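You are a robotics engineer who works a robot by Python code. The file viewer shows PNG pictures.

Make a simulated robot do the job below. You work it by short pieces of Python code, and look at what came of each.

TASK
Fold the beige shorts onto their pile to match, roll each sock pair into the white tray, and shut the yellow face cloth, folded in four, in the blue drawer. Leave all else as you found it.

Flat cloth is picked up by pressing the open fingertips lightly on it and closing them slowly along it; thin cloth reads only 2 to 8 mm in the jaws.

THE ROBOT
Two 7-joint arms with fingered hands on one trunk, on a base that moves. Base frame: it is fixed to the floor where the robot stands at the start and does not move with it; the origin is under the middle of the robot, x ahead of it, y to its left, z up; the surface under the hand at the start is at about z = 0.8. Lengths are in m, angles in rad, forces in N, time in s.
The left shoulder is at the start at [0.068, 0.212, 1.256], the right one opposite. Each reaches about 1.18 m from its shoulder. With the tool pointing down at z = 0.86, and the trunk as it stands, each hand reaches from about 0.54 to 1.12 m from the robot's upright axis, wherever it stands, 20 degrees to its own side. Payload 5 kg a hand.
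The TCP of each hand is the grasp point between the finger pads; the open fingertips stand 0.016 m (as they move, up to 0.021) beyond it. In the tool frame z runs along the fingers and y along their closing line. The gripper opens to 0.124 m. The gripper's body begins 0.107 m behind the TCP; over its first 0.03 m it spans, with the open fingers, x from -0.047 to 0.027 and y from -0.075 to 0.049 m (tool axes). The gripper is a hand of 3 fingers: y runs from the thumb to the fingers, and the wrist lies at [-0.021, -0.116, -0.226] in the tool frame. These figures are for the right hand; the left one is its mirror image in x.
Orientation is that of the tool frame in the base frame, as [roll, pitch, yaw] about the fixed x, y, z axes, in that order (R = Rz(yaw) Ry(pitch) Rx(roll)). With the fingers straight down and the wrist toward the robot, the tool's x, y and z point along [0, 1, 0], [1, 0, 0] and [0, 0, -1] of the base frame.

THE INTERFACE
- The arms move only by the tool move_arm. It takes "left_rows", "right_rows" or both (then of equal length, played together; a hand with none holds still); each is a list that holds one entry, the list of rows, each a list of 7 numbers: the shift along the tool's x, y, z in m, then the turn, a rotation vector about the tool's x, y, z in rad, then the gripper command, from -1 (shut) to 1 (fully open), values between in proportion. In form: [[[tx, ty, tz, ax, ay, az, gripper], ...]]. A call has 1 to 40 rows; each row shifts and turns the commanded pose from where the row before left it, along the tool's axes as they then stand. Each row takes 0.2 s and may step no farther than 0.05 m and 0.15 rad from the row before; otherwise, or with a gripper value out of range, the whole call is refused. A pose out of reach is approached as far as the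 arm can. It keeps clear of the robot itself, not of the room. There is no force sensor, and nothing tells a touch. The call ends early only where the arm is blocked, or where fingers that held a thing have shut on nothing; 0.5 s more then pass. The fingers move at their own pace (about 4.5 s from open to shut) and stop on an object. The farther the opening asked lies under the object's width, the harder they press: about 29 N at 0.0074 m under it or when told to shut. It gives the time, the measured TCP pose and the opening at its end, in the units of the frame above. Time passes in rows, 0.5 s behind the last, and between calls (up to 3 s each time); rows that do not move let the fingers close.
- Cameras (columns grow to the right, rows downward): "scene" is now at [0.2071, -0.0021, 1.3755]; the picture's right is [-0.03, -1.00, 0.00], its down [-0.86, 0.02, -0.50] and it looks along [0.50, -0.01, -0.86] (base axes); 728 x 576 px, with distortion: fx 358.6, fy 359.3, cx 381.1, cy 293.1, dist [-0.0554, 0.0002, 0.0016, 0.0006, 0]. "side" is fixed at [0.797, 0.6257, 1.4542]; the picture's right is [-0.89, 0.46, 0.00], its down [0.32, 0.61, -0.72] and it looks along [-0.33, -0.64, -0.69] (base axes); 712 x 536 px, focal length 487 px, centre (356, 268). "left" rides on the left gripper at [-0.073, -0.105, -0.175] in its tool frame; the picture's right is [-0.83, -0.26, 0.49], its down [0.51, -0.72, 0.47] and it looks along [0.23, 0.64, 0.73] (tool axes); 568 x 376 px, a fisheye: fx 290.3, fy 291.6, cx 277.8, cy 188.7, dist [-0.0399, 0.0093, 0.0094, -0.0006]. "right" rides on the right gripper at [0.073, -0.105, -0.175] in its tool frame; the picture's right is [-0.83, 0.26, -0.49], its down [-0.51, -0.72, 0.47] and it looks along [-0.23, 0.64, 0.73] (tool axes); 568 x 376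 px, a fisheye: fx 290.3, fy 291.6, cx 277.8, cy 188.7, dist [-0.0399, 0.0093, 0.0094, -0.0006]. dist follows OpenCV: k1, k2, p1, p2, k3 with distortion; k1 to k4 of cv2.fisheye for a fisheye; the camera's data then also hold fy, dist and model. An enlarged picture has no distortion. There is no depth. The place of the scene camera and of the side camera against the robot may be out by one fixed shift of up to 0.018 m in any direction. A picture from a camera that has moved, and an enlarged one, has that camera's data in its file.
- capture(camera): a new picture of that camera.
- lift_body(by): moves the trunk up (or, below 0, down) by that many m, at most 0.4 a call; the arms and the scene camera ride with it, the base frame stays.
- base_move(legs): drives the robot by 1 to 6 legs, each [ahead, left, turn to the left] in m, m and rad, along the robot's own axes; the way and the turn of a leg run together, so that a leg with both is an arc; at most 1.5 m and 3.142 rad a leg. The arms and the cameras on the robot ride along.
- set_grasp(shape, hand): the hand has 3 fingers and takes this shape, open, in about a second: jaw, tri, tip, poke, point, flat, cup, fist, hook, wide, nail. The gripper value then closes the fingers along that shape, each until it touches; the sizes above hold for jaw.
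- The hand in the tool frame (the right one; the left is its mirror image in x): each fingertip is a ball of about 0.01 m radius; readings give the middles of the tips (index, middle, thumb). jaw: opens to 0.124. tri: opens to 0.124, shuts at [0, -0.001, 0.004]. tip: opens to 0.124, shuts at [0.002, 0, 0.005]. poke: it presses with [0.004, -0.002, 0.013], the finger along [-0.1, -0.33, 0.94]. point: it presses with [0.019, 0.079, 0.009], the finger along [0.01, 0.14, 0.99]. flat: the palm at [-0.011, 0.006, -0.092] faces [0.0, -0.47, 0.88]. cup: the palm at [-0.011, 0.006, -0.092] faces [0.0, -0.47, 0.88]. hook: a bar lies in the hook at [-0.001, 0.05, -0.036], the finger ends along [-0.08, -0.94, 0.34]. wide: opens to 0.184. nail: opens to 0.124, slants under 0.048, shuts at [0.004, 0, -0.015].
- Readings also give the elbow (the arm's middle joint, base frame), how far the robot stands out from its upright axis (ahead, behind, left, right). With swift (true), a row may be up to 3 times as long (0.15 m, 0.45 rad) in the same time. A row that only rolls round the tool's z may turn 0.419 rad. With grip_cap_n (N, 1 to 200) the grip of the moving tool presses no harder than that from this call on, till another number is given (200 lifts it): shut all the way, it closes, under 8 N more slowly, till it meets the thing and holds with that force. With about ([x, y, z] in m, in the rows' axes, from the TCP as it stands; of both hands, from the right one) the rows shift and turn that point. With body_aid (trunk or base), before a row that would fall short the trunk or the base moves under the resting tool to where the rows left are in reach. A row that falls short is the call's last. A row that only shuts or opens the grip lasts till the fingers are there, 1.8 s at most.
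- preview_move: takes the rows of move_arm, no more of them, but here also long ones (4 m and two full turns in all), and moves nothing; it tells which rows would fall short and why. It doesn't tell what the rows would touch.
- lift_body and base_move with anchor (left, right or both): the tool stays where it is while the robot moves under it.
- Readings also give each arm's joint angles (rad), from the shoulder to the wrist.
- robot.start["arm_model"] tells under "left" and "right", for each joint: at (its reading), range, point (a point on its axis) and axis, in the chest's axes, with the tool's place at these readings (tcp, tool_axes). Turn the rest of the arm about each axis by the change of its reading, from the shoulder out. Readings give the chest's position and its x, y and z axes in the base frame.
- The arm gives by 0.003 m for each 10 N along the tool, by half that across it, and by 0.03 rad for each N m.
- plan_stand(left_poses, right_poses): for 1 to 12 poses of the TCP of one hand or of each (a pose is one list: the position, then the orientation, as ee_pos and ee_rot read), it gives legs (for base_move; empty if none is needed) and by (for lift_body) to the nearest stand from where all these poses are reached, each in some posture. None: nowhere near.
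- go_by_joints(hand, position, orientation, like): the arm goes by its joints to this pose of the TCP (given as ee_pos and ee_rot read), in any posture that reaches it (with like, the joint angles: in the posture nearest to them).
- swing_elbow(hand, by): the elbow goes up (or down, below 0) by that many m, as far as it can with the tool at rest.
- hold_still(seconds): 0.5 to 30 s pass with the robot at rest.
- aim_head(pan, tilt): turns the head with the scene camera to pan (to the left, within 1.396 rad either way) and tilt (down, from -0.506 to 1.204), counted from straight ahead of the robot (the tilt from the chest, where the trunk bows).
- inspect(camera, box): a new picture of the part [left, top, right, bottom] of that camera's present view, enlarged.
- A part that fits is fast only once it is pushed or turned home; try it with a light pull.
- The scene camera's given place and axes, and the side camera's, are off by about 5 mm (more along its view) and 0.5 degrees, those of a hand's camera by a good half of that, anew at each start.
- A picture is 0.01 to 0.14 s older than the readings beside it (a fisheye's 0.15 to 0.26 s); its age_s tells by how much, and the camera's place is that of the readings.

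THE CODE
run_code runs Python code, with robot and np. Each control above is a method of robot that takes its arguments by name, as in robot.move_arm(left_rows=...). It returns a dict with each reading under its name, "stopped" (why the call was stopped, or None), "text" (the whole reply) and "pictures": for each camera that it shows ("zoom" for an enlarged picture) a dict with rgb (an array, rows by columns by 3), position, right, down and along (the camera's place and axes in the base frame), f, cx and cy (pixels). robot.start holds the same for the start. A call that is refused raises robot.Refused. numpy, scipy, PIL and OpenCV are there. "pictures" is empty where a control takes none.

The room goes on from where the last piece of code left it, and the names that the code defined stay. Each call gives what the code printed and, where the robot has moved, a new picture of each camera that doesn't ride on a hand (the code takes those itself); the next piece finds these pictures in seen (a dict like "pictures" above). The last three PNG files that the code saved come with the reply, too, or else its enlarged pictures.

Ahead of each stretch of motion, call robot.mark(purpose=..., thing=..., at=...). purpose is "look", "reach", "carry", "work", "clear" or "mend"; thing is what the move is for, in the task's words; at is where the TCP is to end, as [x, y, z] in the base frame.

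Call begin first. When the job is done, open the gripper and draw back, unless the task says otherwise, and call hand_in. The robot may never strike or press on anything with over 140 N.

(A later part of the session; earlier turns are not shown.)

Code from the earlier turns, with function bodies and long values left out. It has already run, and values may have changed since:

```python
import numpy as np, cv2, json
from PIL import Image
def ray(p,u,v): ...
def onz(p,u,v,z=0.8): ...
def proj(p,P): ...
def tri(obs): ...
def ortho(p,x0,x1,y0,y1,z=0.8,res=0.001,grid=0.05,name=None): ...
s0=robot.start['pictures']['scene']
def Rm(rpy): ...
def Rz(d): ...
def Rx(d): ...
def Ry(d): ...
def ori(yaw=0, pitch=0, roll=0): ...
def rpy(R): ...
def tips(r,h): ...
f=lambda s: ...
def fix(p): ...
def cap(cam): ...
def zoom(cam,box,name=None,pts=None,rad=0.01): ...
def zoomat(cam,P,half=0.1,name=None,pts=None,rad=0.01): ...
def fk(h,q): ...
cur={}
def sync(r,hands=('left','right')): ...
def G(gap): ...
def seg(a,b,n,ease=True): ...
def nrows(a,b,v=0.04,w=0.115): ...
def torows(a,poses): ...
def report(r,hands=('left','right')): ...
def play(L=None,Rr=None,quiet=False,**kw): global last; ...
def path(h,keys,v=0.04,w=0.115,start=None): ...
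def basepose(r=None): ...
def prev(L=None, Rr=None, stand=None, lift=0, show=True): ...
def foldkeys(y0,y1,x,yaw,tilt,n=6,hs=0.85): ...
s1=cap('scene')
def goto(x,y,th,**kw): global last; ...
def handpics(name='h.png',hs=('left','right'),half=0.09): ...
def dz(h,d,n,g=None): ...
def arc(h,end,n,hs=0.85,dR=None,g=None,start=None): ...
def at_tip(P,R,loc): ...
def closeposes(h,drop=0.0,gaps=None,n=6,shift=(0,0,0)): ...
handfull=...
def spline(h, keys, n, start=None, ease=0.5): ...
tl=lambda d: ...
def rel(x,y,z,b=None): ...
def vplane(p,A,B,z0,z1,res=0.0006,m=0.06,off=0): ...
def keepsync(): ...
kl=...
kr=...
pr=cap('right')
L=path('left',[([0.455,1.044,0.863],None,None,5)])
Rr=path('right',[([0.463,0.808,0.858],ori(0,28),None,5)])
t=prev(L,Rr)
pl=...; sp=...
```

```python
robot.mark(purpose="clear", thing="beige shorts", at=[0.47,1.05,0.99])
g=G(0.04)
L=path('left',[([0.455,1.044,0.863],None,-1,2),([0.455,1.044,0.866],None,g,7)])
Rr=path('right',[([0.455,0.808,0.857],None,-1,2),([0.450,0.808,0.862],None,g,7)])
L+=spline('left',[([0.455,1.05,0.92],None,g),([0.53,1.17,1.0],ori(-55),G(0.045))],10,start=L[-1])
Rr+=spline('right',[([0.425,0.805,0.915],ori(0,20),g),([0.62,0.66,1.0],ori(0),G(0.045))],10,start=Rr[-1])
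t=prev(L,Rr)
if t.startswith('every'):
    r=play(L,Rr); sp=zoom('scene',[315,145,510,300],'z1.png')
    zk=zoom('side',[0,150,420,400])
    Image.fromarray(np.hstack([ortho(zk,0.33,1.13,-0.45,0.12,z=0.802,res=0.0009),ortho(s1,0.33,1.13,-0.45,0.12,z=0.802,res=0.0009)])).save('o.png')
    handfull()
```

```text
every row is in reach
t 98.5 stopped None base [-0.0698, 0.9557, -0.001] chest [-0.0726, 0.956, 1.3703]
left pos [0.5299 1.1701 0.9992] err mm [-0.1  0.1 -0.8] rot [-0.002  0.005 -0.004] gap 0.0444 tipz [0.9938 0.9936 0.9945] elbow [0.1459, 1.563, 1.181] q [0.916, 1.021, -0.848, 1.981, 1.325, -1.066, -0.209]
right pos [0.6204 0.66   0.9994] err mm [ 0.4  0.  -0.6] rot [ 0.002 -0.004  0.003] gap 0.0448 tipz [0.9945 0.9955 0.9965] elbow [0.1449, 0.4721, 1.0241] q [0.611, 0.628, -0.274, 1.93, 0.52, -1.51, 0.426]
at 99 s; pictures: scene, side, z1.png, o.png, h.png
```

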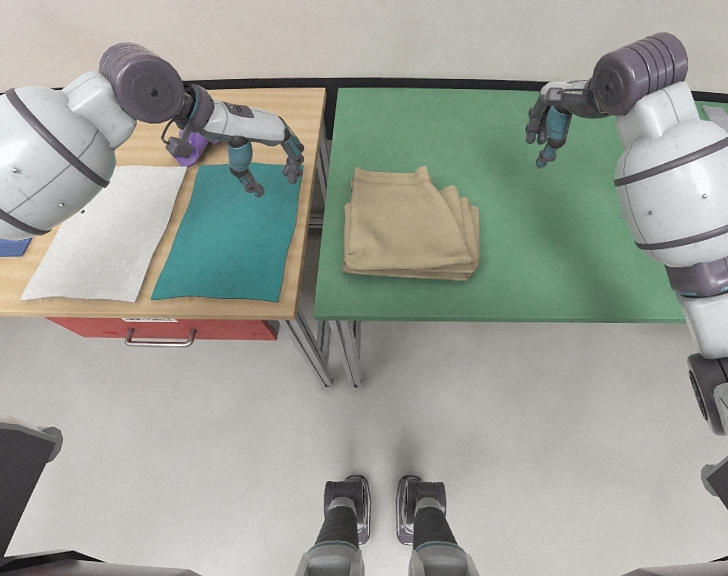

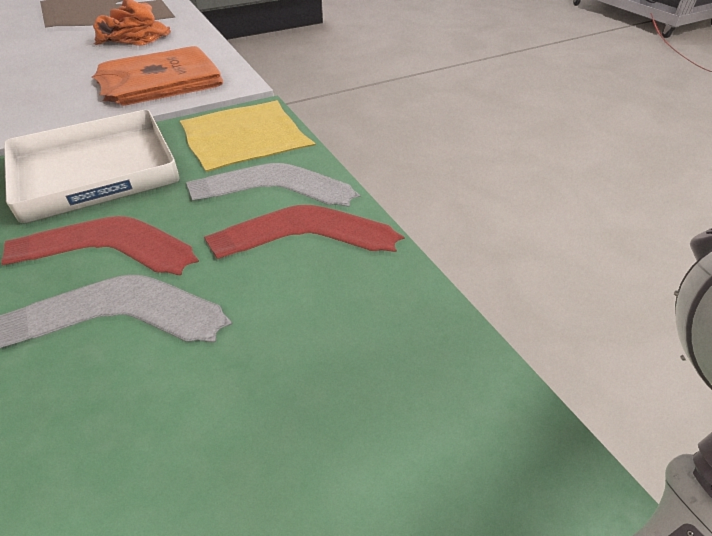

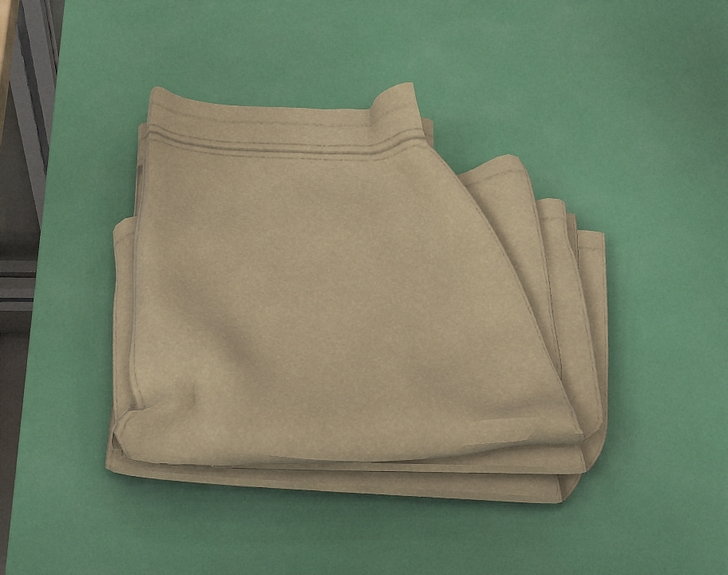

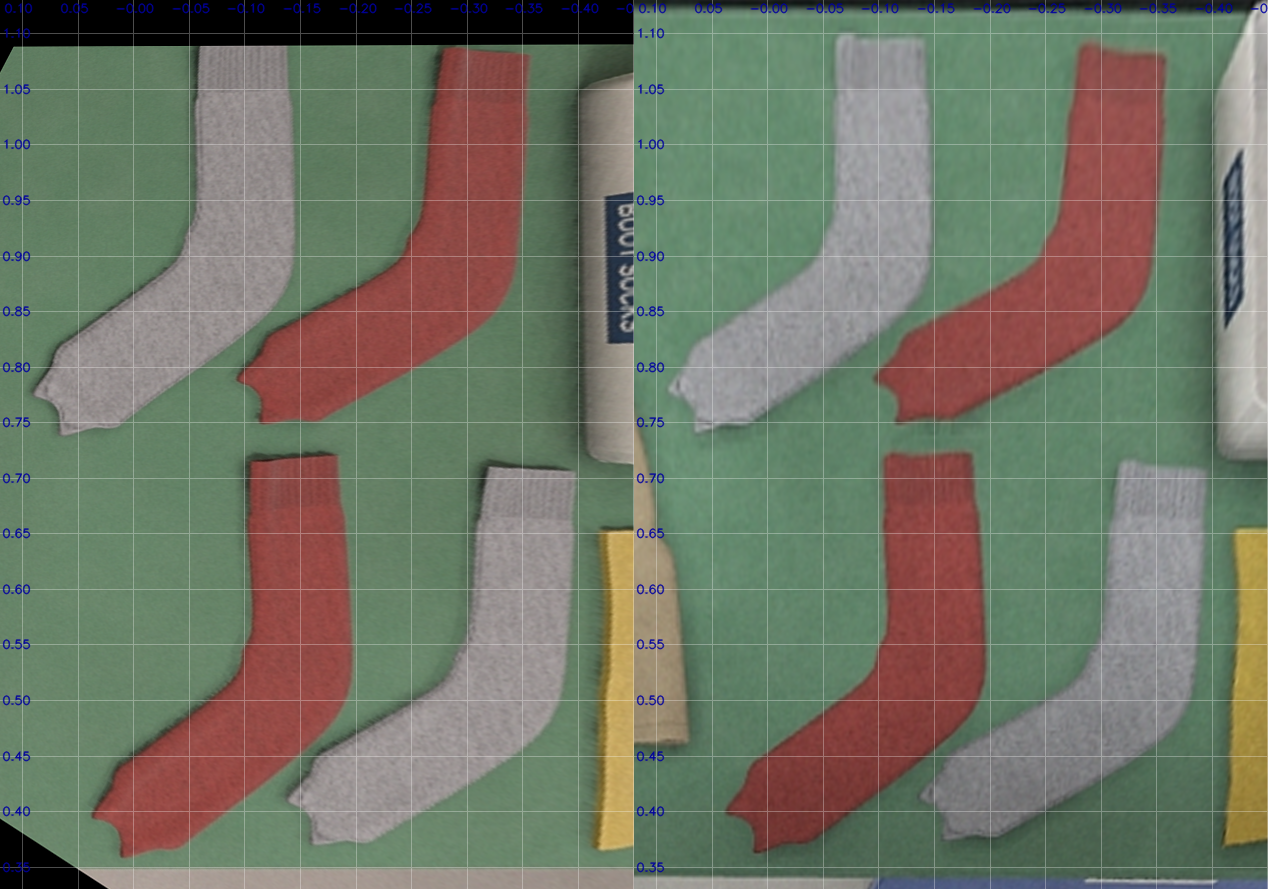

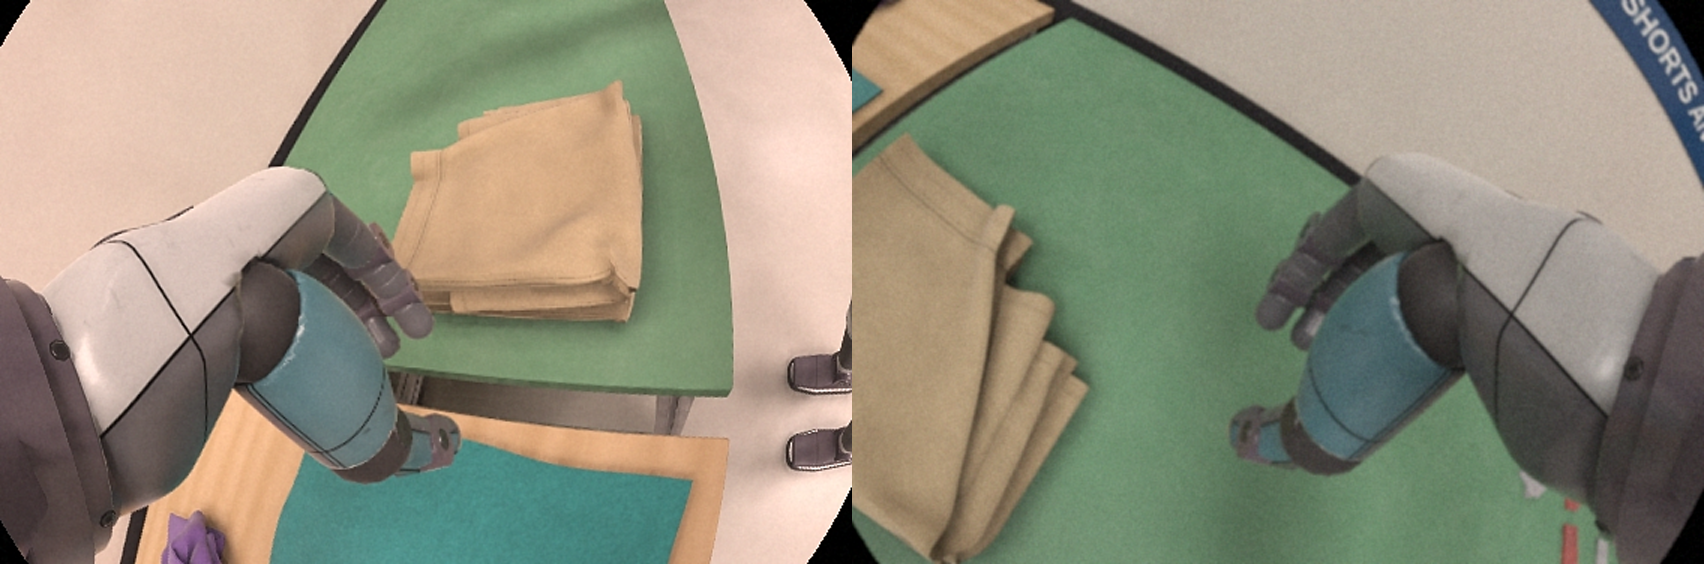

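```python
SK={'gf':[(0.777,0.0885),(0.739,0.064),(1.096,-0.062),(1.095,-0.141)],
    'rf':[(0.791,-0.093),(0.750,-0.114),(1.087,-0.280),(1.081,-0.356)],
    'rn':[(0.3975,0.036),(0.361,0.011),(0.718,-0.106),(0.721,-0.184)],
    'gn':[(0.412,-0.139),(0.372,-0.161),(0.711,-0.320),(0.706,-0.397)]}
def rigid(A,B):
    A=np.array(A);B=np.array(B);a=A-A.mean(0);b=B-B.mean(0)
    th=np.arctan2((a[:,0]*b[:,1]-a[:,1]*b[:,0]).sum(),(a*b).sum()); Q=Rz(np.degrees(th))[:2,:2]
    return np.degrees(th),(lambda p:(np.array(p)-A.mean(0))@Q.T+B.mean(0))
def u_(d): return np.array([np.cos(np.radians(d)),np.sin(np.radians(d)),0])
SP={}
for c,fh,lh in(('r',-62,-4),('g',-56,0)):
    th,f=rigid(SK[c+'f'],SK[c+'n']); A=np.array(SK[c+'f'])
    toe=A[:2].mean(0)+0.052*u_(fh)[:2]; cuff=A[2:].mean(0)-0.048*u_(lh)[:2]
    SP[c]=dict(th=th,toe=toe,cuff=cuff,toe2=f(toe),cuff2=f(cuff),fh=fh,lh=lh,f=f)
    print(c,th,np.abs(f(A)-SK[c+'n']).max(),toe,cuff,f(toe),f(cuff))
# wall: top edge of black band in two cameras
for p in (cap('right'),cap('scene'),s0):
    xs=np.arange(1.05,1.4,0.002); y=0.6 if p is not s0 else 0.1
    uv=proj(p,np.stack([xs,np.full_like(xs,y),np.full_like(xs,0.798)],1)).round().astype(int)
    v=p['rgb'][uv[:,1].clip(0,p['rgb'].shape[0]-1),uv[:,0].clip(0,p['rgb'].shape[1]-1)].mean(1)
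    d=xs[v<70]; print(p['position'],d.min(),d.max())
def k3(p,z): return [p[0],p[1],z]
for stand in [(0.1,-0.2,0.2),(0.1,-0.3,0.4),(0.1,-0.4,0.5),(0.1,-0.45,0.7),(0.08,-0.35,0.6),(0.12,-0.2,0.0)]:
  for c in 'rg':
    S=SP[c]
    Lk=[(k3(S['toe'],0.9),ori(S['fh'])),(k3(S['toe'],0.815),ori(S['fh'])),(k3(S['toe'],0.97),ori(S['fh'])),(k3(S['toe2']+[-0.05,-0.1],0.95),ori(S['fh']+S['th'])),(k3(S['toe2'],0.82),ori(S['fh']+S['th']))]
    Rk=[(k3(S['cuff'],0.9),ori(S['lh'])),(k3(S['cuff'],0.815),ori(S['lh'])),(k3(S['cuff'],0.97),ori(S['lh'])),(k3(S['cuff2']+[-0.05,-0.1],0.95),ori(S['lh']+S['th'])),(k3(S['cuff2'],0.82),ori(S['lh']+S['th']))]
    print(stand,c,prev(Lk,Rk,stand,show=False)[:330])
```

```text
r 8.00302798290466 0.0010842911301045116 [ 0.7949 -0.1494] [ 1.0361 -0.3147] [ 0.4098 -0.0184] [ 0.6716 -0.1485]
g -5.536682951937634 0.002946536878472683 [0.7871 0.0331] [ 1.0475 -0.1015] [ 0.4156 -0.1952] [ 0.6619 -0.3544]
[0.5142 0.7329 1.1745] 1.1300000000000001 1.1740000000000002
[0.0522 0.9675 1.486 ] 1.1260000000000001 1.1780000000000002
[ 0.2071 -0.0021  1.3755] 1.1460000000000001 1.1980000000000002
(0.1, -0.2, 0.2) r left hand would fall short: row 4, 5 (row 4: joint 4 at its end (1 is at the shoulder); short by 0.062 m and 0.017 rad; another posture of the arm reaches the last pose; with body_aid the robot looks for a place from which the rows are in reach)
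(0.1, -0.2, 0.2) g every row is in reach
(0.1, -0.3, 0.4) r left hand would fall short: row 4 (row 4: joint 4 at its end (1 is at the shoulder); short by 0.01 m and 0.0 rad; another posture of the arm reaches the last pose; with body_aid the robot looks for a place from which the rows are in reach)
(0.1, -0.3, 0.4) g every row is in reach
(0.1, -0.4, 0.5) r every row is in reach
(0.1, -0.4, 0.5) g every row is in reach
(0.1, -0.45, 0.7) r every row is in reach
(0.1, -0.45, 0.7) g left hand would fall short: row 2 (row 2: the arm is stretched; short by 0.019 m and 0.0 rad; another posture of the arm reaches the last pose; with body_aid the robot looks for a place from which the rows are in reach)
right hand would fall short: row 4 (row 4: joint 4 at its end (1 is at the shoulder); short by 0.02 m and 0.0 
(0.08, -0.35, 0.6) r every row is in reach
(0.08, -0.35, 0.6) g right hand would fall short: row 4 (row 4: joint 4 at its end (1 is at the shoulder); short by 0.017 m and 0.0 rad; another posture of the arm reaches the last pose; with body_aid the robot looks for a place from which the rows are in reach)
(0.12, -0.2, 0.0) r left hand would fall short: row 4, 5 (row 4: joint 4 at its end (1 is at the shoulder); short by 0.123 m and 0.052 rad; another posture of the arm reaches the last pose; with body_aid the robot looks for a place from which the rows are in reach)
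(0.12, -0.2, 0.0) g left hand would fall short: row 4, 5 (row 4: joint 4 at its end (1 is at the shoulder); short by 0.098 m and 0.017 rad; another posture of the arm reaches the last pose; with body_aid the robot looks for a place from which the rows are in reach)
at 99 s; pictures: scene, side
```

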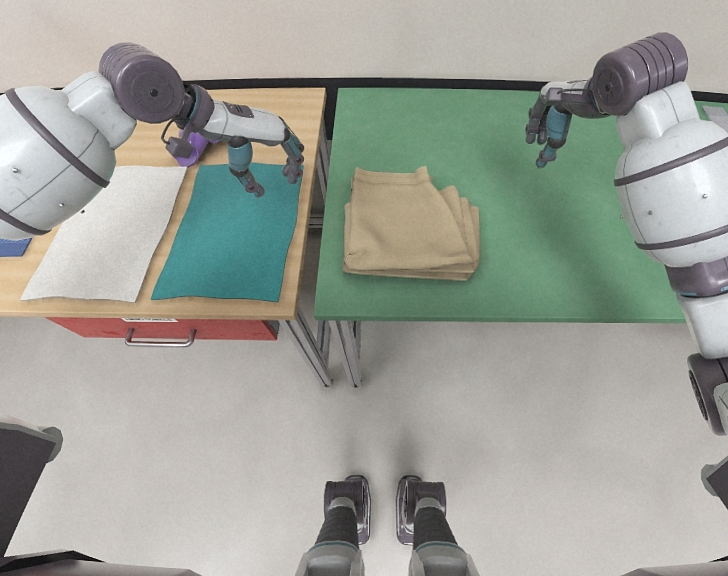

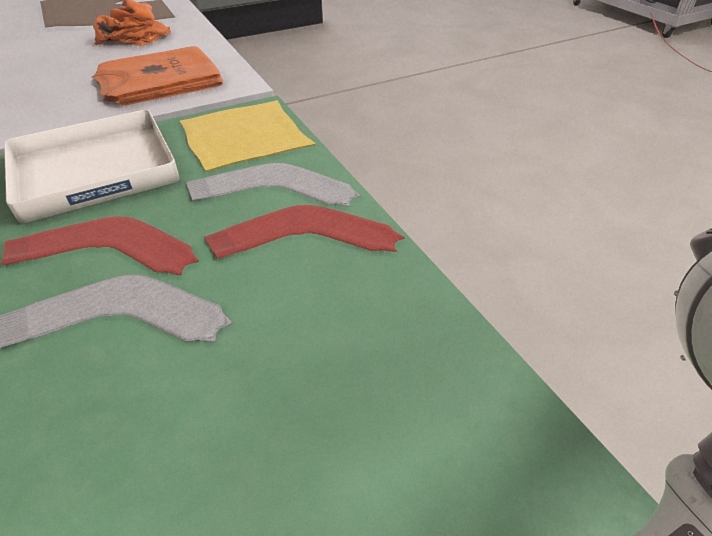

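```python
def rollkeys(c):
    pts={'r':[((0.39,0.012),-54),((0.45,-0.07),-54),((0.52,-0.14),-20),((0.62,-0.15),4)],'g':[((0.40,-0.165),-62),((0.445,-0.25),-62),((0.51,-0.33),-30),((0.61,-0.35),-5)]}[c]
    K=[([pts[0][0][0],pts[0][0][1],0.95],ori(pts[0][1]))]
    for p,y in pts:
        P=np.array([p[0],p[1],0.825]); K+=[(P,ori(y,40)),(P+0.05*u_(y)+[0,0,0.05],ori(y,0)),(P+0.1*u_(y)+[0,0,0.02],ori(y,-45)),(P+0.1*u_(y)+[0,0,0.08],ori(y,-20))]
    return K
for stand in [(0.1,-0.4,0.5),(0.0,-0.4,0.5),(-0.05,-0.45,0.6),(-0.1,-0.3,0.3),(0.0,-0.55,0.7),(-0.15,-0.2,0)]:
    for c in 'rg':
        b=np.array(stand)
        print(stand,c,prev(rollkeys(c),[(rel(0.55,-0.45,1.0,b),ori(np.degrees(b[2])))]*17,stand,show=False)[:260])
```

```text
(0.1, -0.4, 0.5) r every row is in reach
(0.1, -0.4, 0.5) g every row is in reach
(0.0, -0.4, 0.5) r every row is in reach
(0.0, -0.4, 0.5) g left hand would fall short: row 16 (row 16: joint 2 at its end (1 is at the shoulder); short by 0.004 m and 0.052 rad; the last pose is in reach with the trunk moved by -0.15 m; with body_aid the robot looks for a place from which the rows are in reach)
(-0.05, -0.45, 0.6) r left hand would fall short: row 16, 17 (row 16: the arm is stretched; short by 0.019 m and 0.262 rad; another posture of the arm reaches the last pose; with body_aid the robot looks for a place from which the rows are in reach)
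(-0.05, -0.45, 0.6) g left hand would fall short: row 16, 17 (row 16: joint 2 at its end (1 is at the shoulder); short by 0.019 m and 0.262 rad; the last pose is in reach with the trunk moved by -0.05 m; with body_aid the robot looks for a place from which the rows are in reach)
(-0.1, -0.3, 0.3) r left hand would fall short: row 16, 17 (row 16: the arm is stretched; short by 0.014 m and 0.192 rad; another posture of the arm reaches the last pose; with body_aid the robot looks for a place from which the rows are in reach)
(-0.1, -0.3, 0.3) g left hand would fall short: row 16, 17 (row 16: joint 2 at its end (1 is at the shoulder); short by 0.021 m and 0.279 rad; the last pose is in reach with the trunk moved by -0.05 m; with body_aid the robot looks for a place from which the rows are in reach)
(0.0, -0.55, 0.7) r left hand would fall short: row 16, 17 (row 16: the arm is stretched; short by 0.018 m and 0.244 rad; another posture of the arm reaches the last pose; with body_aid the robot looks for a place from which the rows are in reach)
(0.0, -0.55, 0.7) g left hand would fall short: row 16 (row 16: joint 2 at its end (1 is at the shoulder); short by 0.01 m and 0.14 rad; the last pose is in reach with the trunk moved by -0.1 m; with body_aid the robot looks for a place from which the rows are in reach)
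(-0.15, -0.2, 0) r left hand would fall short: row 16, 17 (row 16: the arm is stretched; short by 0.014 m and 0.192 rad; another posture of the arm reaches the last pose; with body_aid the robot looks for a place from which the rows are in reach)
(-0.15, -0.2, 0) g left hand would fall short: row 12, 16, 17 (row 12: the arm is stretched; short by 0.007 m and 0.087 rad; another posture of the arm reaches the last pose; with body_aid the robot looks for a place from which the rows are in reach)
at 99 s; pictures: scene, side
```

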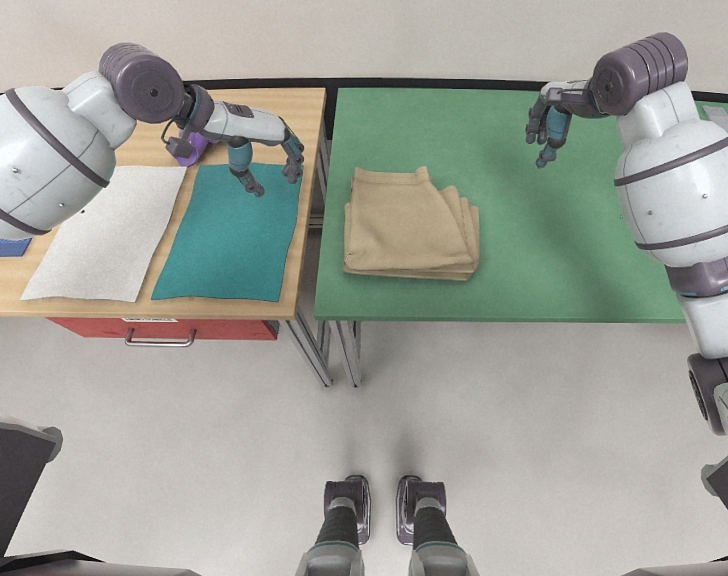

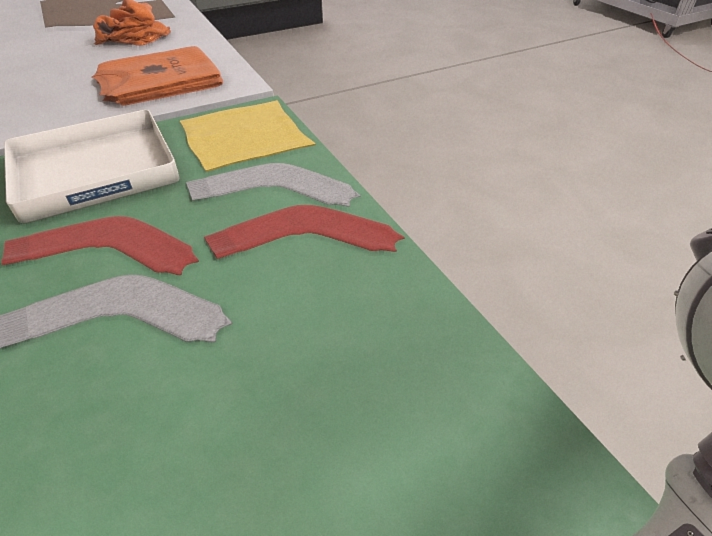

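```python
robot.mark(purpose="reach", thing="red sock pair", at=[0.85,-0.33,1.0])
r=goto(0.1,-0.4,0.5)
s4=cap('scene'); ortho(s4,0.25,1.15,-0.8,0.2,z=0.802,res=0.001,name='o.png')
```

```text
t 110.6 stopped None base [0.1199, -0.4054, 0.519] chest [0.1141, -0.4071, 1.3704]
left pos [0.5332 0.0754 0.9993] err mm [0. 0. 0.] rot [0. 0. 0.] gap 0.0444 tipz [0.9939 0.9937 0.9946] elbow [0.006, 0.2281, 1.181] q [0.916, 1.023, -0.848, 1.981, 1.325, -1.066, -0.209]
right pos [ 0.8627 -0.3239  0.9992] err mm [0. 0. 0.] rot [0. 0. 0.] gap 0.0448 tipz [0.9943 0.9953 0.9963] elbow [0.542, -0.722, 1.024] q [0.611, 0.627, -0.274, 1.93, 0.518, -1.51, 0.426]
at 111 s; pictures: scene, side, o.png
```

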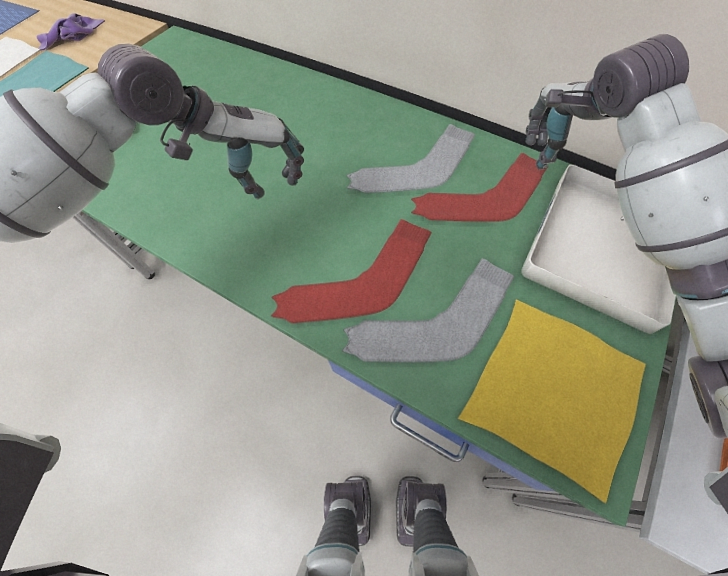

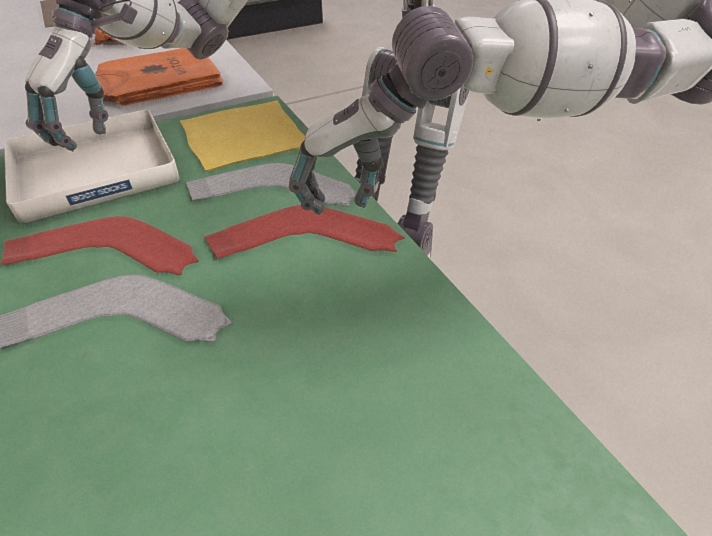

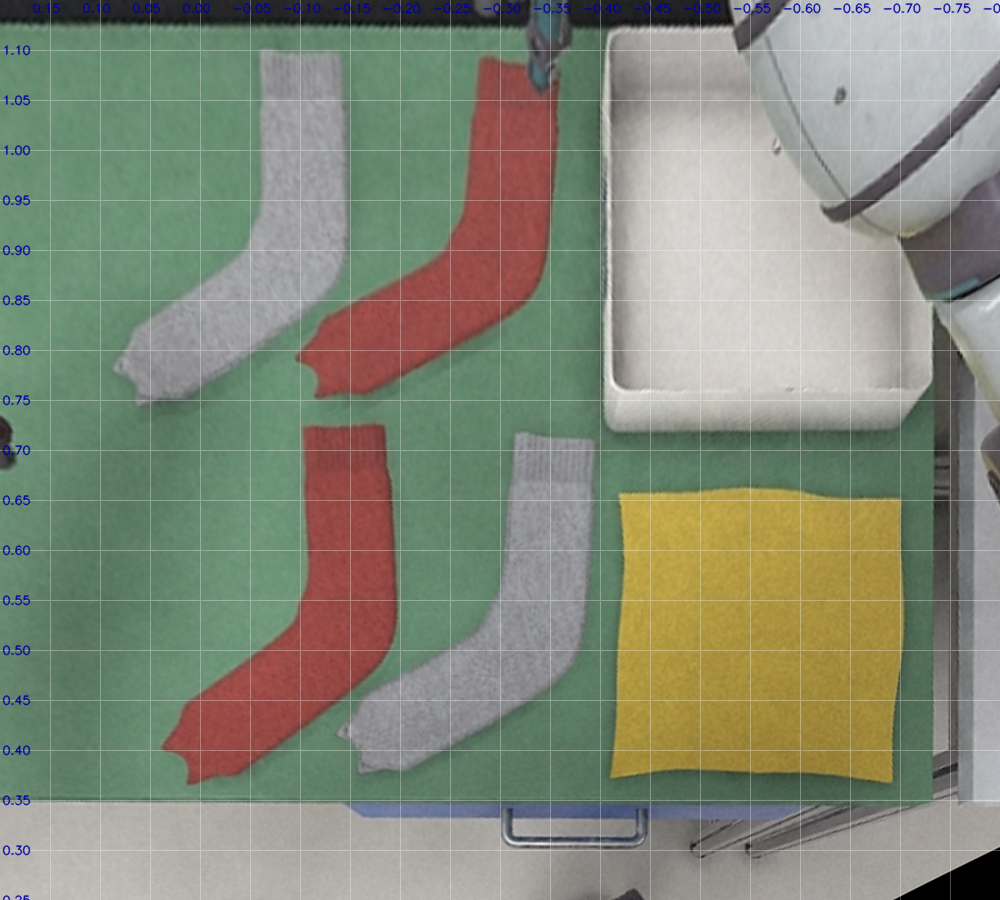

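```python
S=SP['r']; g=G(0.036)
robot.mark(purpose="reach", thing="red sock pair", at=k3(S['toe'],0.817))
L=spline('left',[(k3(S['toe']+[-0.01,0.01],0.87),ori(S['fh']),g),(k3(S['toe'],0.83),None,g)],14)
Rr=spline('right',[(k3(S['cuff']+[-0.005,0],0.87),ori(S['lh']),g),(k3(S['cuff'],0.83),None,g)],14)
L+=path('left',[(k3(S['toe'],0.8165),None,g,3)],start=L[-1]); Rr+=path('right',[(k3(S['cuff'],0.8145),None,g,3)],start=Rr[-1])
t=prev(L,Rr)
if t.startswith('every'):
    r=play(L,Rr); handpics(half=0.07)
```

```text
every row is in reach
t 114.5 stopped None base [0.1199, -0.4054, 0.519] chest [0.1136, -0.4078, 1.3702]
left pos [ 0.7954 -0.1496  0.8176] err mm [ 0.5 -0.2  1.1] rot [-0.001 -0.001  0.   ] gap 0.0372 tipz [0.8134 0.8127 0.8145] elbow [0.3259, 0.0371, 1.088] q [1.086, 0.213, -1.094, 1.103, 1.395, -1.117, -0.988]
right pos [ 1.0356 -0.3156  0.8151] err mm [-0.5 -0.9  0.6] rot [-0.003 -0.001  0.002] gap 0.0356 tipz [0.8104 0.8095 0.8115] elbow [0.5639, -0.592, 1.017] q [0.775, 0.391, -0.347, 1.208, 0.061, -1.225, 0.799]
at 114 s; pictures: scene, side, h.png
```

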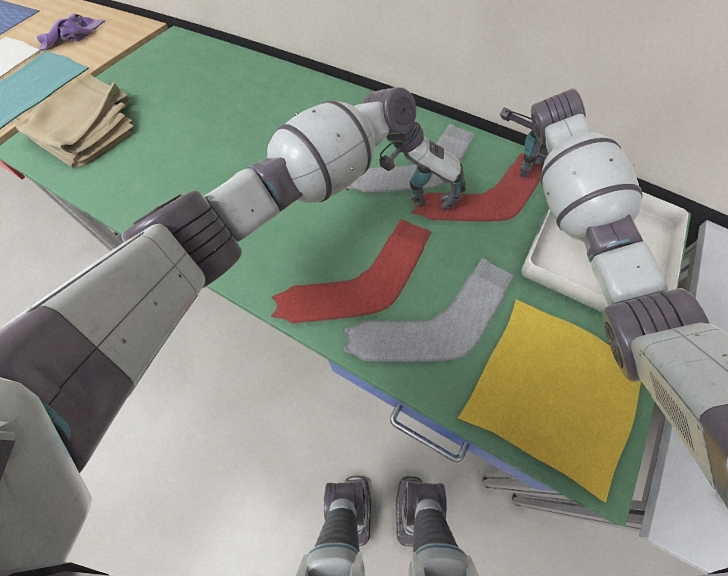

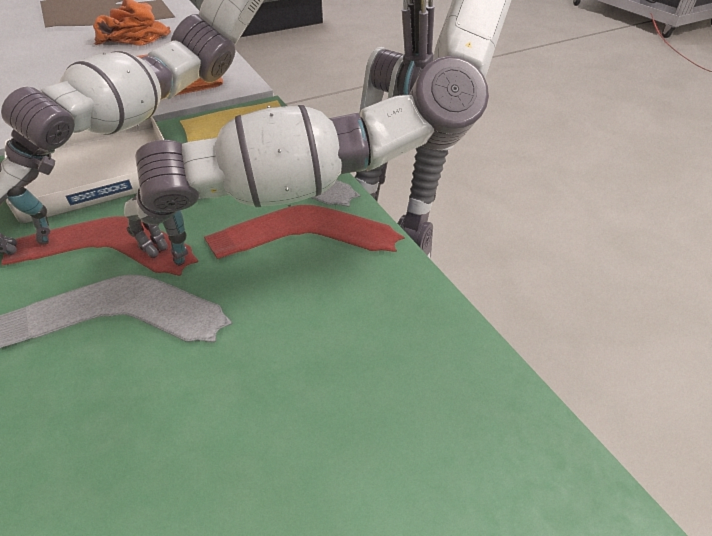

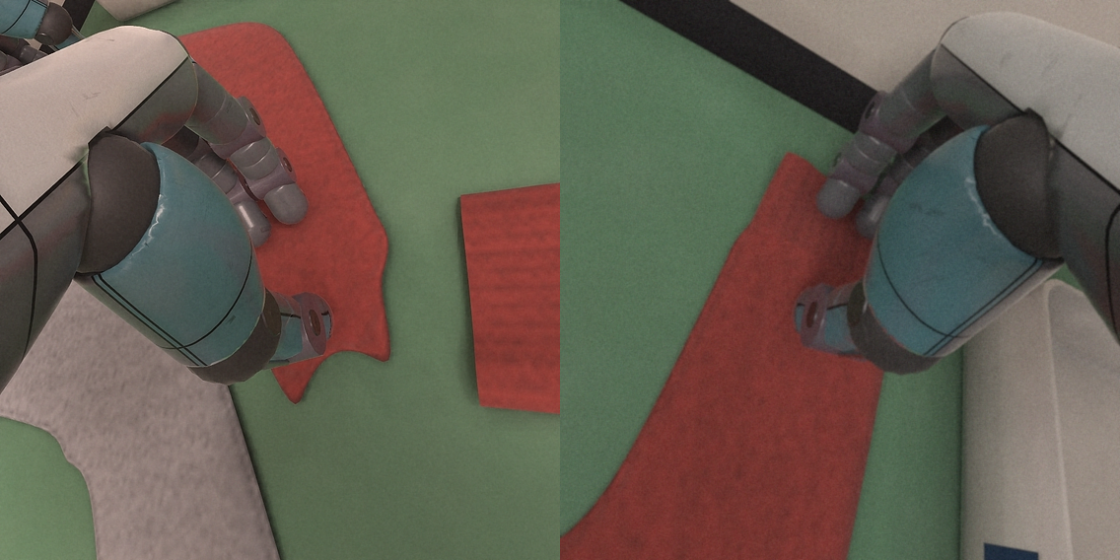

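```python
r=play(closeposes('left',0.002,n=7,shift=0.016*u_(S['fh'])),closeposes('right',0.002,n=7,shift=-0.016*u_(S['lh'])))
handpics(half=0.07)
```

```text
t 116.4 stopped None base [0.1199, -0.4054, 0.519] chest [0.1136, -0.4076, 1.3702]
left pos [ 0.8029 -0.1641  0.8166] err mm [ 0.5 -0.6  2.1] rot [-0.001 -0.001  0.   ] gap 0.0056 tipz [0.8132 0.8158 0.8183] elbow [0.3341, 0.0272, 1.088] q [1.089, 0.185, -1.1, 1.082, 1.384, -1.112, -0.981]
right pos [ 1.0196 -0.3148  0.8137] err mm [-0.6 -1.3  1.2] rot [-0.002 -0.001  0.   ] gap 0.0048 tipz [0.8095 0.8119 0.8147] elbow [0.5538, -0.5989, 1.008] q [0.744, 0.394, -0.346, 1.262, 0.052, -1.25, 0.813]
at 116 s; pictures: scene, side, h.png
```

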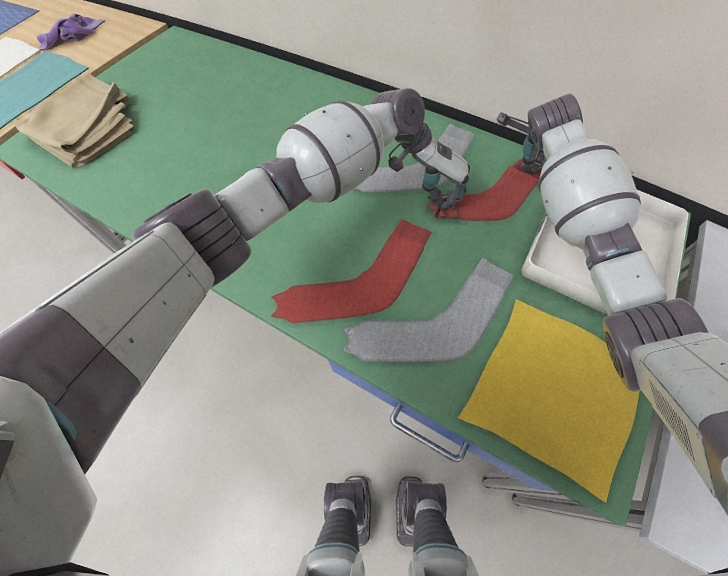

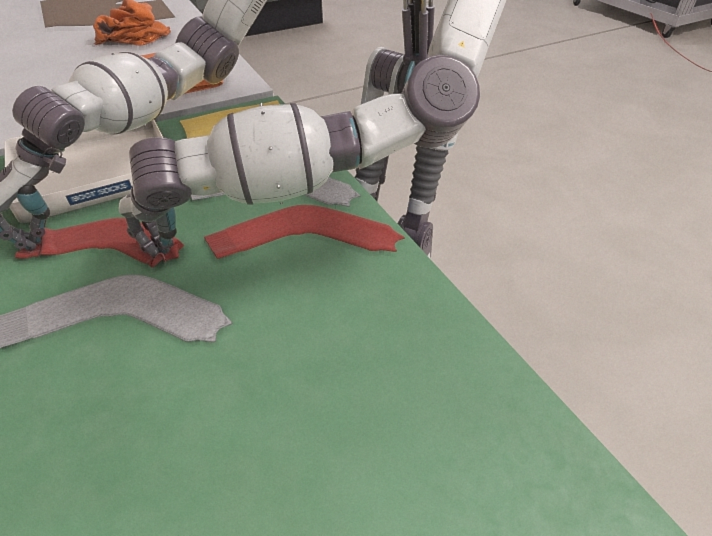

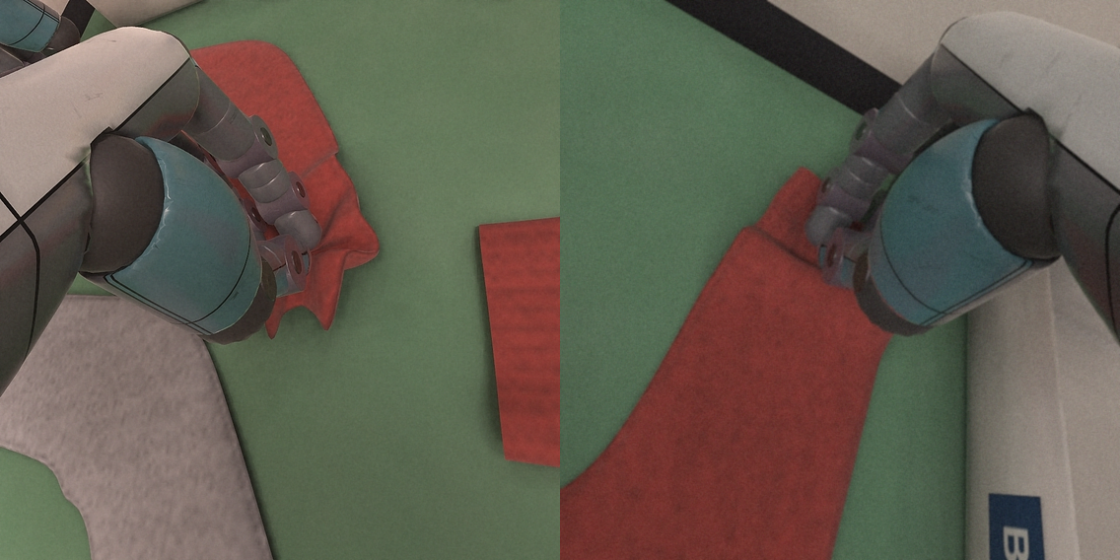

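```python
def pair_targets(S):
    a=S['f'](cur['left'][0][:2]); b=S['f'](cur['right'][0][:2]); e=(b-a)/np.linalg.norm(b-a); n=np.array([-e[1],e[0]])
    return a,b,n
ta,tb,tn=pair_targets(S); print(ta,tb,tn)
robot.mark(purpose="carry", thing="red sock pair", at=k3(ta,0.825))
RLt=ori(S['fh']+S['th']); RRt=ori(S['lh']+S['th'])
L=spline('left',[(k3(cur['left'][0][:2]+[-0.01,0],0.90),None,None),(k3(cur['left'][0][:2]*0.6+0.4*(ta-0.05*tn),0.965),None,None),(k3(ta-0.05*tn,0.95),RLt,None)],20)
Rr=spline('right',[(k3(cur['right'][0][:2]+[-0.01,0],0.90),None,None),(k3(cur['right'][0][:2]*0.6+0.4*(tb-0.05*tn),0.963),None,None),(k3(tb-0.05*tn,0.948),RRt,None)],20)
t=prev(L,Rr)
if t.startswith('every'):
    r=play(L,Rr); handfull(); zoom('scene',[240,170,500,370],'z1.png')
```

```text
[ 0.4192 -0.0314] [ 0.6557 -0.1496] [0.4471 0.8945]
every row is in reach
t 118.2 stopped stopped in row 6 (right hand): the held thing left the tool; the commanded pose is now the measured one base [0.12, -0.4054, 0.519] chest [0.1154, -0.4072, 1.37]
left pos [ 0.7832 -0.1624  0.9142] err mm [386.4 -86.3 -35.8] rot [ 0.001 -0.002 -0.139] gap 0.0036 tipz [0.9103 0.9134 0.9159] elbow [0.321, 0.0701, 1.1159] q [1.15, 0.279, -1.086, 1.316, 1.389, -1.201, -0.805]
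right pos [ 1.003  -0.3123  0.9122] err mm [ 369.7 -118.   -35.8] rot [-0.002 -0.002 -0.14 ] gap 0.0 tipz [0.908  0.9083 0.9138] elbow [0.568, -0.611, 1.021] q [0.77, 0.431, -0.328, 1.459, 0.094, -1.459, 0.792]
t: 118.2
left_ee_pos: [0.7832, -0.1624, 0.9142]
left_ee_rot: [-3.142, -0.002, 0.489]
left_finger_gap: 0.0036
left_shape: jaw
left_fingertips: [[-0.0062, 0.0099, 0.0039], [0.015, 0.0049, 0.0008], [0.0002, -0.0013, -0.0017]]
left_joint angles: [1.15, 0.279, -1.086, 1.316, 1.389, -1.201, -0.805]
left_elbow: [0.321, 0.0701, 1.1159]
right_ee_pos: [1.003, -0.3123, 0.9122]
right_ee_rot: [3.14, 0.002, 1.501]
right_finger_gap: 0.0
right_shape: jaw
right_fingertips: [[0.0104, 0.002, 0.0042], [-0.0165, 0.0066, 0.0039], [-0.0026, 0.0001, -0.0016]]
right_joint angles: [0.77, 0.431, -0.328, 1.459, 0.094, -1.459, 0.792]
right_elbow: [0.568, -0.611, 1.021]
left joints allow a turn about the tool's z of: [1.92, -2.443]
right joints allow a turn about the tool's z of: [1.92, -2.443]
trunk travel left (down, up): [-0.549, 0.014]
robot x, y, heading: [0.12, -0.4054, 0.519]
stands out: [0.87, 0.26, 0.41, 0.49]
chest position: [0.1154, -0.4072, 1.37]
chest axes: [[0.855, 0.4871, -0.1783], [-0.495, 0.8689, 0.0004], [0.1551, 0.0879, 0.984]]
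head pan, tilt: [0.0, 1.098]
stopped in row 6 (right hand): the held thing left the tool; the commanded pose is now the measured one
at 118 s; pictures: scene, side, h.png, z1.png
```

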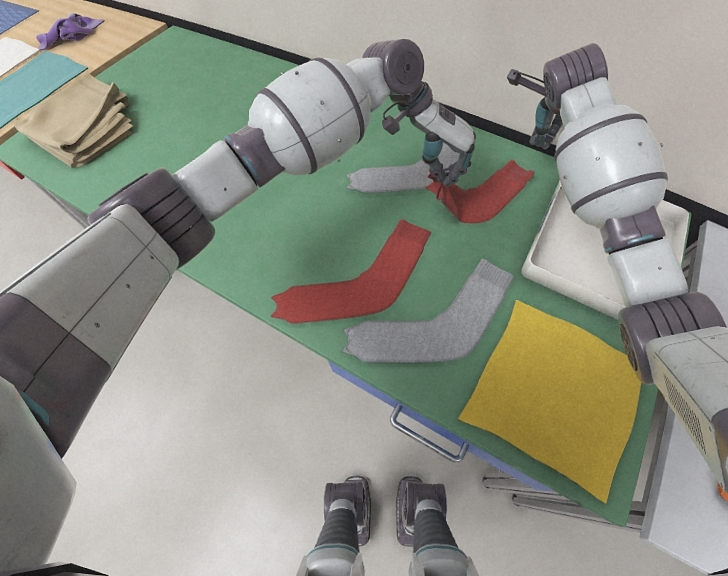

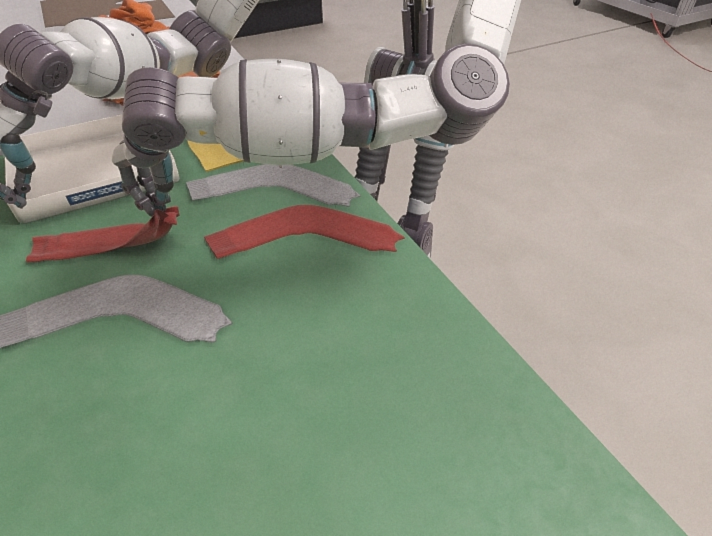

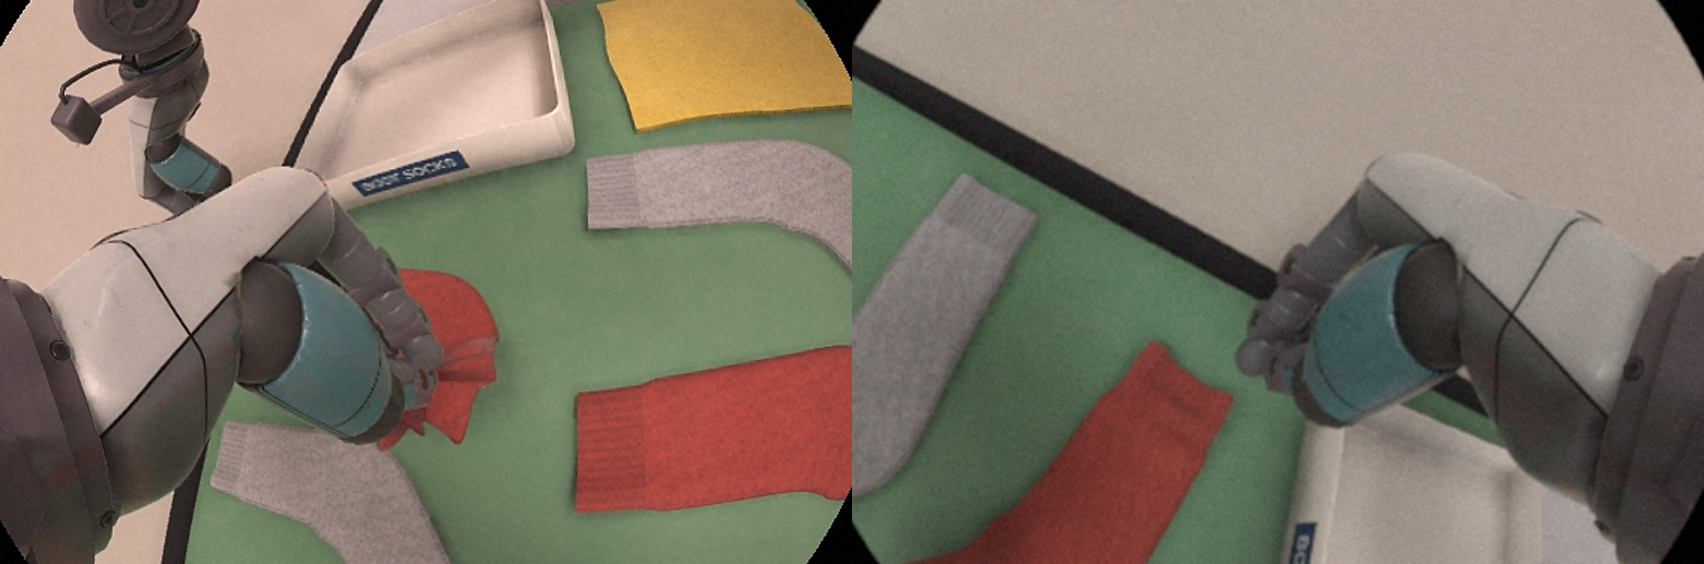

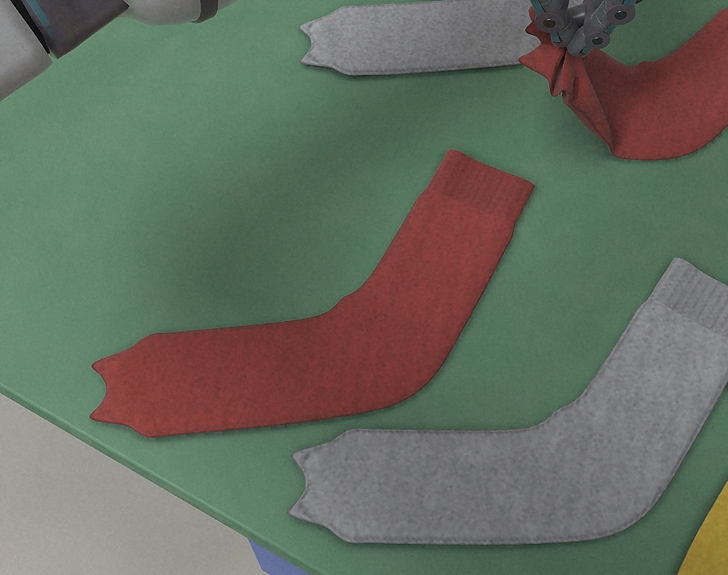

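```python
zk=zoom('side',[0,170,240,350],'z1.png'); sp=zoom('scene',[400,130,560,250],'z2.png'); pr=cap('right')
Image.fromarray(np.hstack([ortho(p,0.72,1.12,-0.42,-0.08,z=0.802,res=0.0007) for p in (zk,sp,pr)])).save('o.png')
```

```text
at 118 s; pictures: z1.png, z2.png, o.png
```

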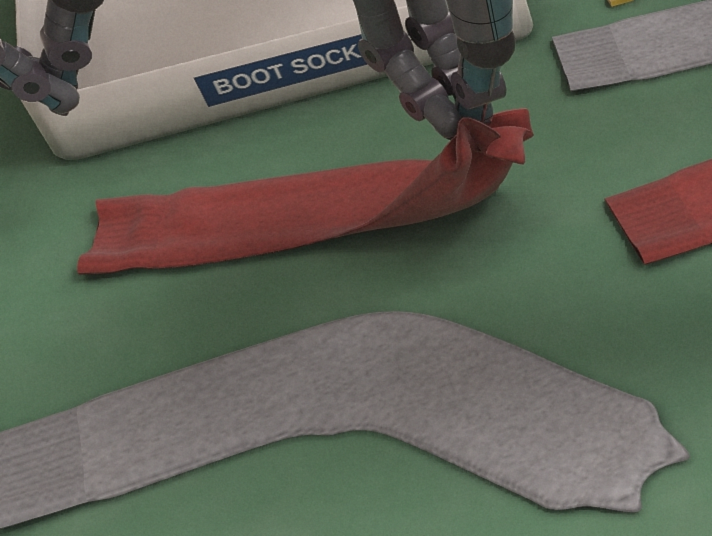

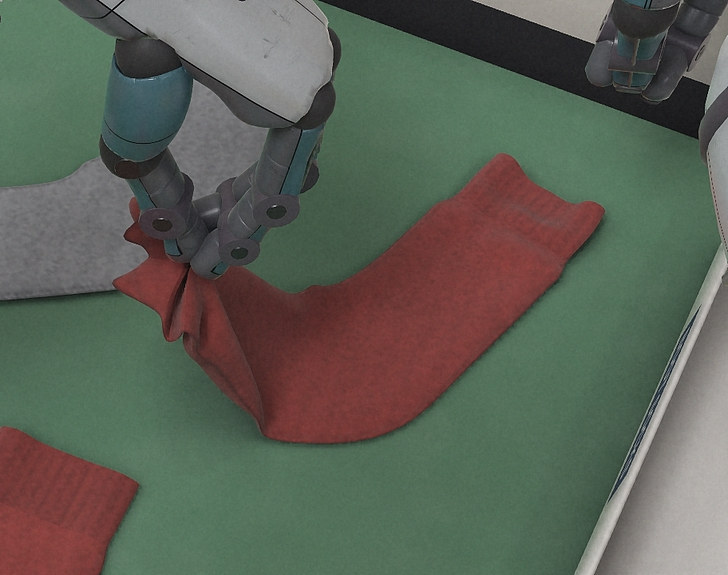

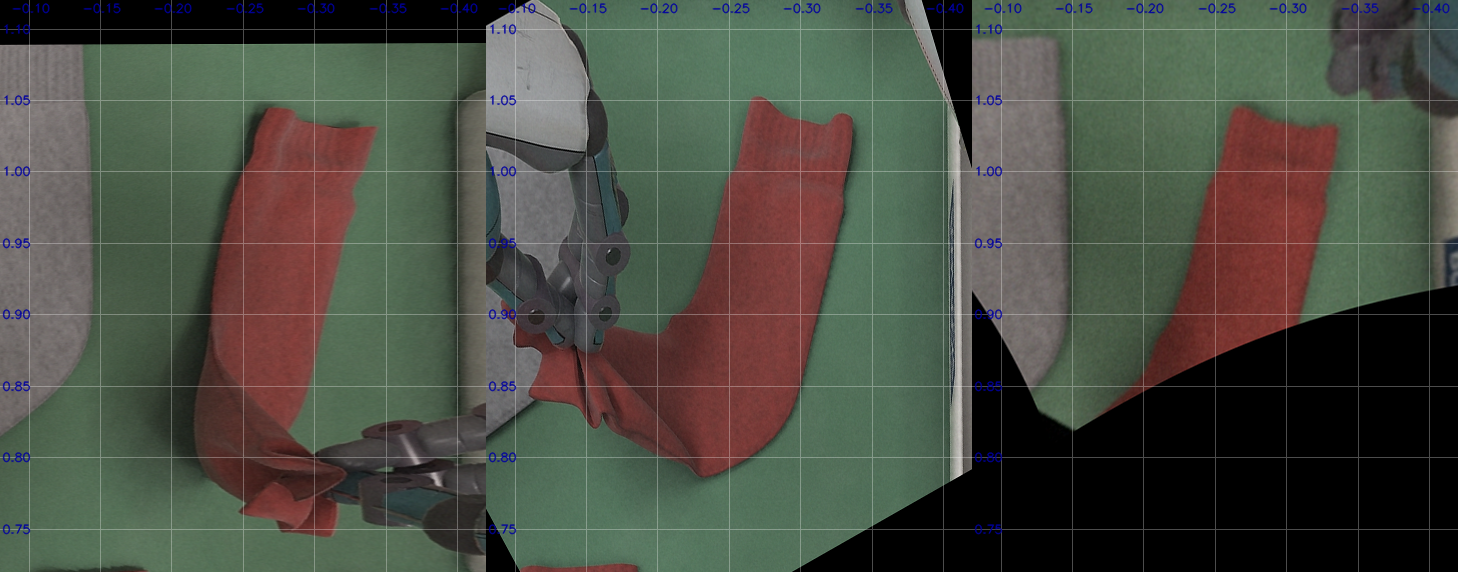

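```python
robot.mark(purpose="mend", thing="red sock pair", at=[0.986,-0.291,0.815])
cur['left'][2]=-1; g=G(0.056)
Rr=spline('right',[([0.99,-0.295,0.87],ori(-12),g),([0.986,-0.291,0.83],None,g)],10)
Rr+=path('right',[([0.986,-0.291,0.8138],None,g,3)],start=Rr[-1])
def closing(h,drop=0.003,shift=(0,0,0),start=None,n=None,tail=2):
    a=start or cur[h]; g0=(a[2]+1)/2*0.124; n=n or int(np.ceil(g0/0.0058)); out=[]
    for i in range(n+tail):
        s=min(1,(i+1)/n); gap=g0*(1-s); gap=gap if gap>0.007 else 0
        out.append([a[0]+np.array(shift,float)*s-[0,0,drop*s*s],a[1],G(gap)])
    return out
r=play(None,Rr)
r=play(None,closing('right',0.003,-0.015*u_(-12)))
print(r['right_fingertips']); handpics(hs=('right',),half=0.06); zoom('side',[0,200,100,280],'z1.png');
```

```text
t 121.3 stopped None base [0.1199, -0.4054, 0.519] chest [0.1138, -0.4075, 1.3701]
right pos [ 0.9852 -0.2909  0.8151] err mm [-0.8  0.1  1.3] rot [ 0.002 -0.002  0.004] gap 0.0556 tipz [0.8093 0.81   0.8108] elbow [0.5372, -0.5803, 0.9929] q [0.717, 0.339, -0.353, 1.33, -0.061, -1.374, 0.97]
t 124.2 stopped None base [0.1199, -0.4054, 0.519] chest [0.1137, -0.4075, 1.37]
right pos [ 0.9707 -0.288   0.8138] err mm [-0.6 -0.1  3. ] rot [ 0.002 -0.004  0.006] gap 0.0048 tipz [0.8099 0.8113 0.812 ] elbow [0.531, -0.5861, 0.9882] q [0.695, 0.346, -0.367, 1.37, -0.061, -1.393, 0.991]
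[[0.008, 0.0105, 0.004], [-0.0154, 0.0092, 0.0025], [0.0016, -0.0078, 0.0018]]
at 124 s; pictures: scene, side, h.png, z1.png
```

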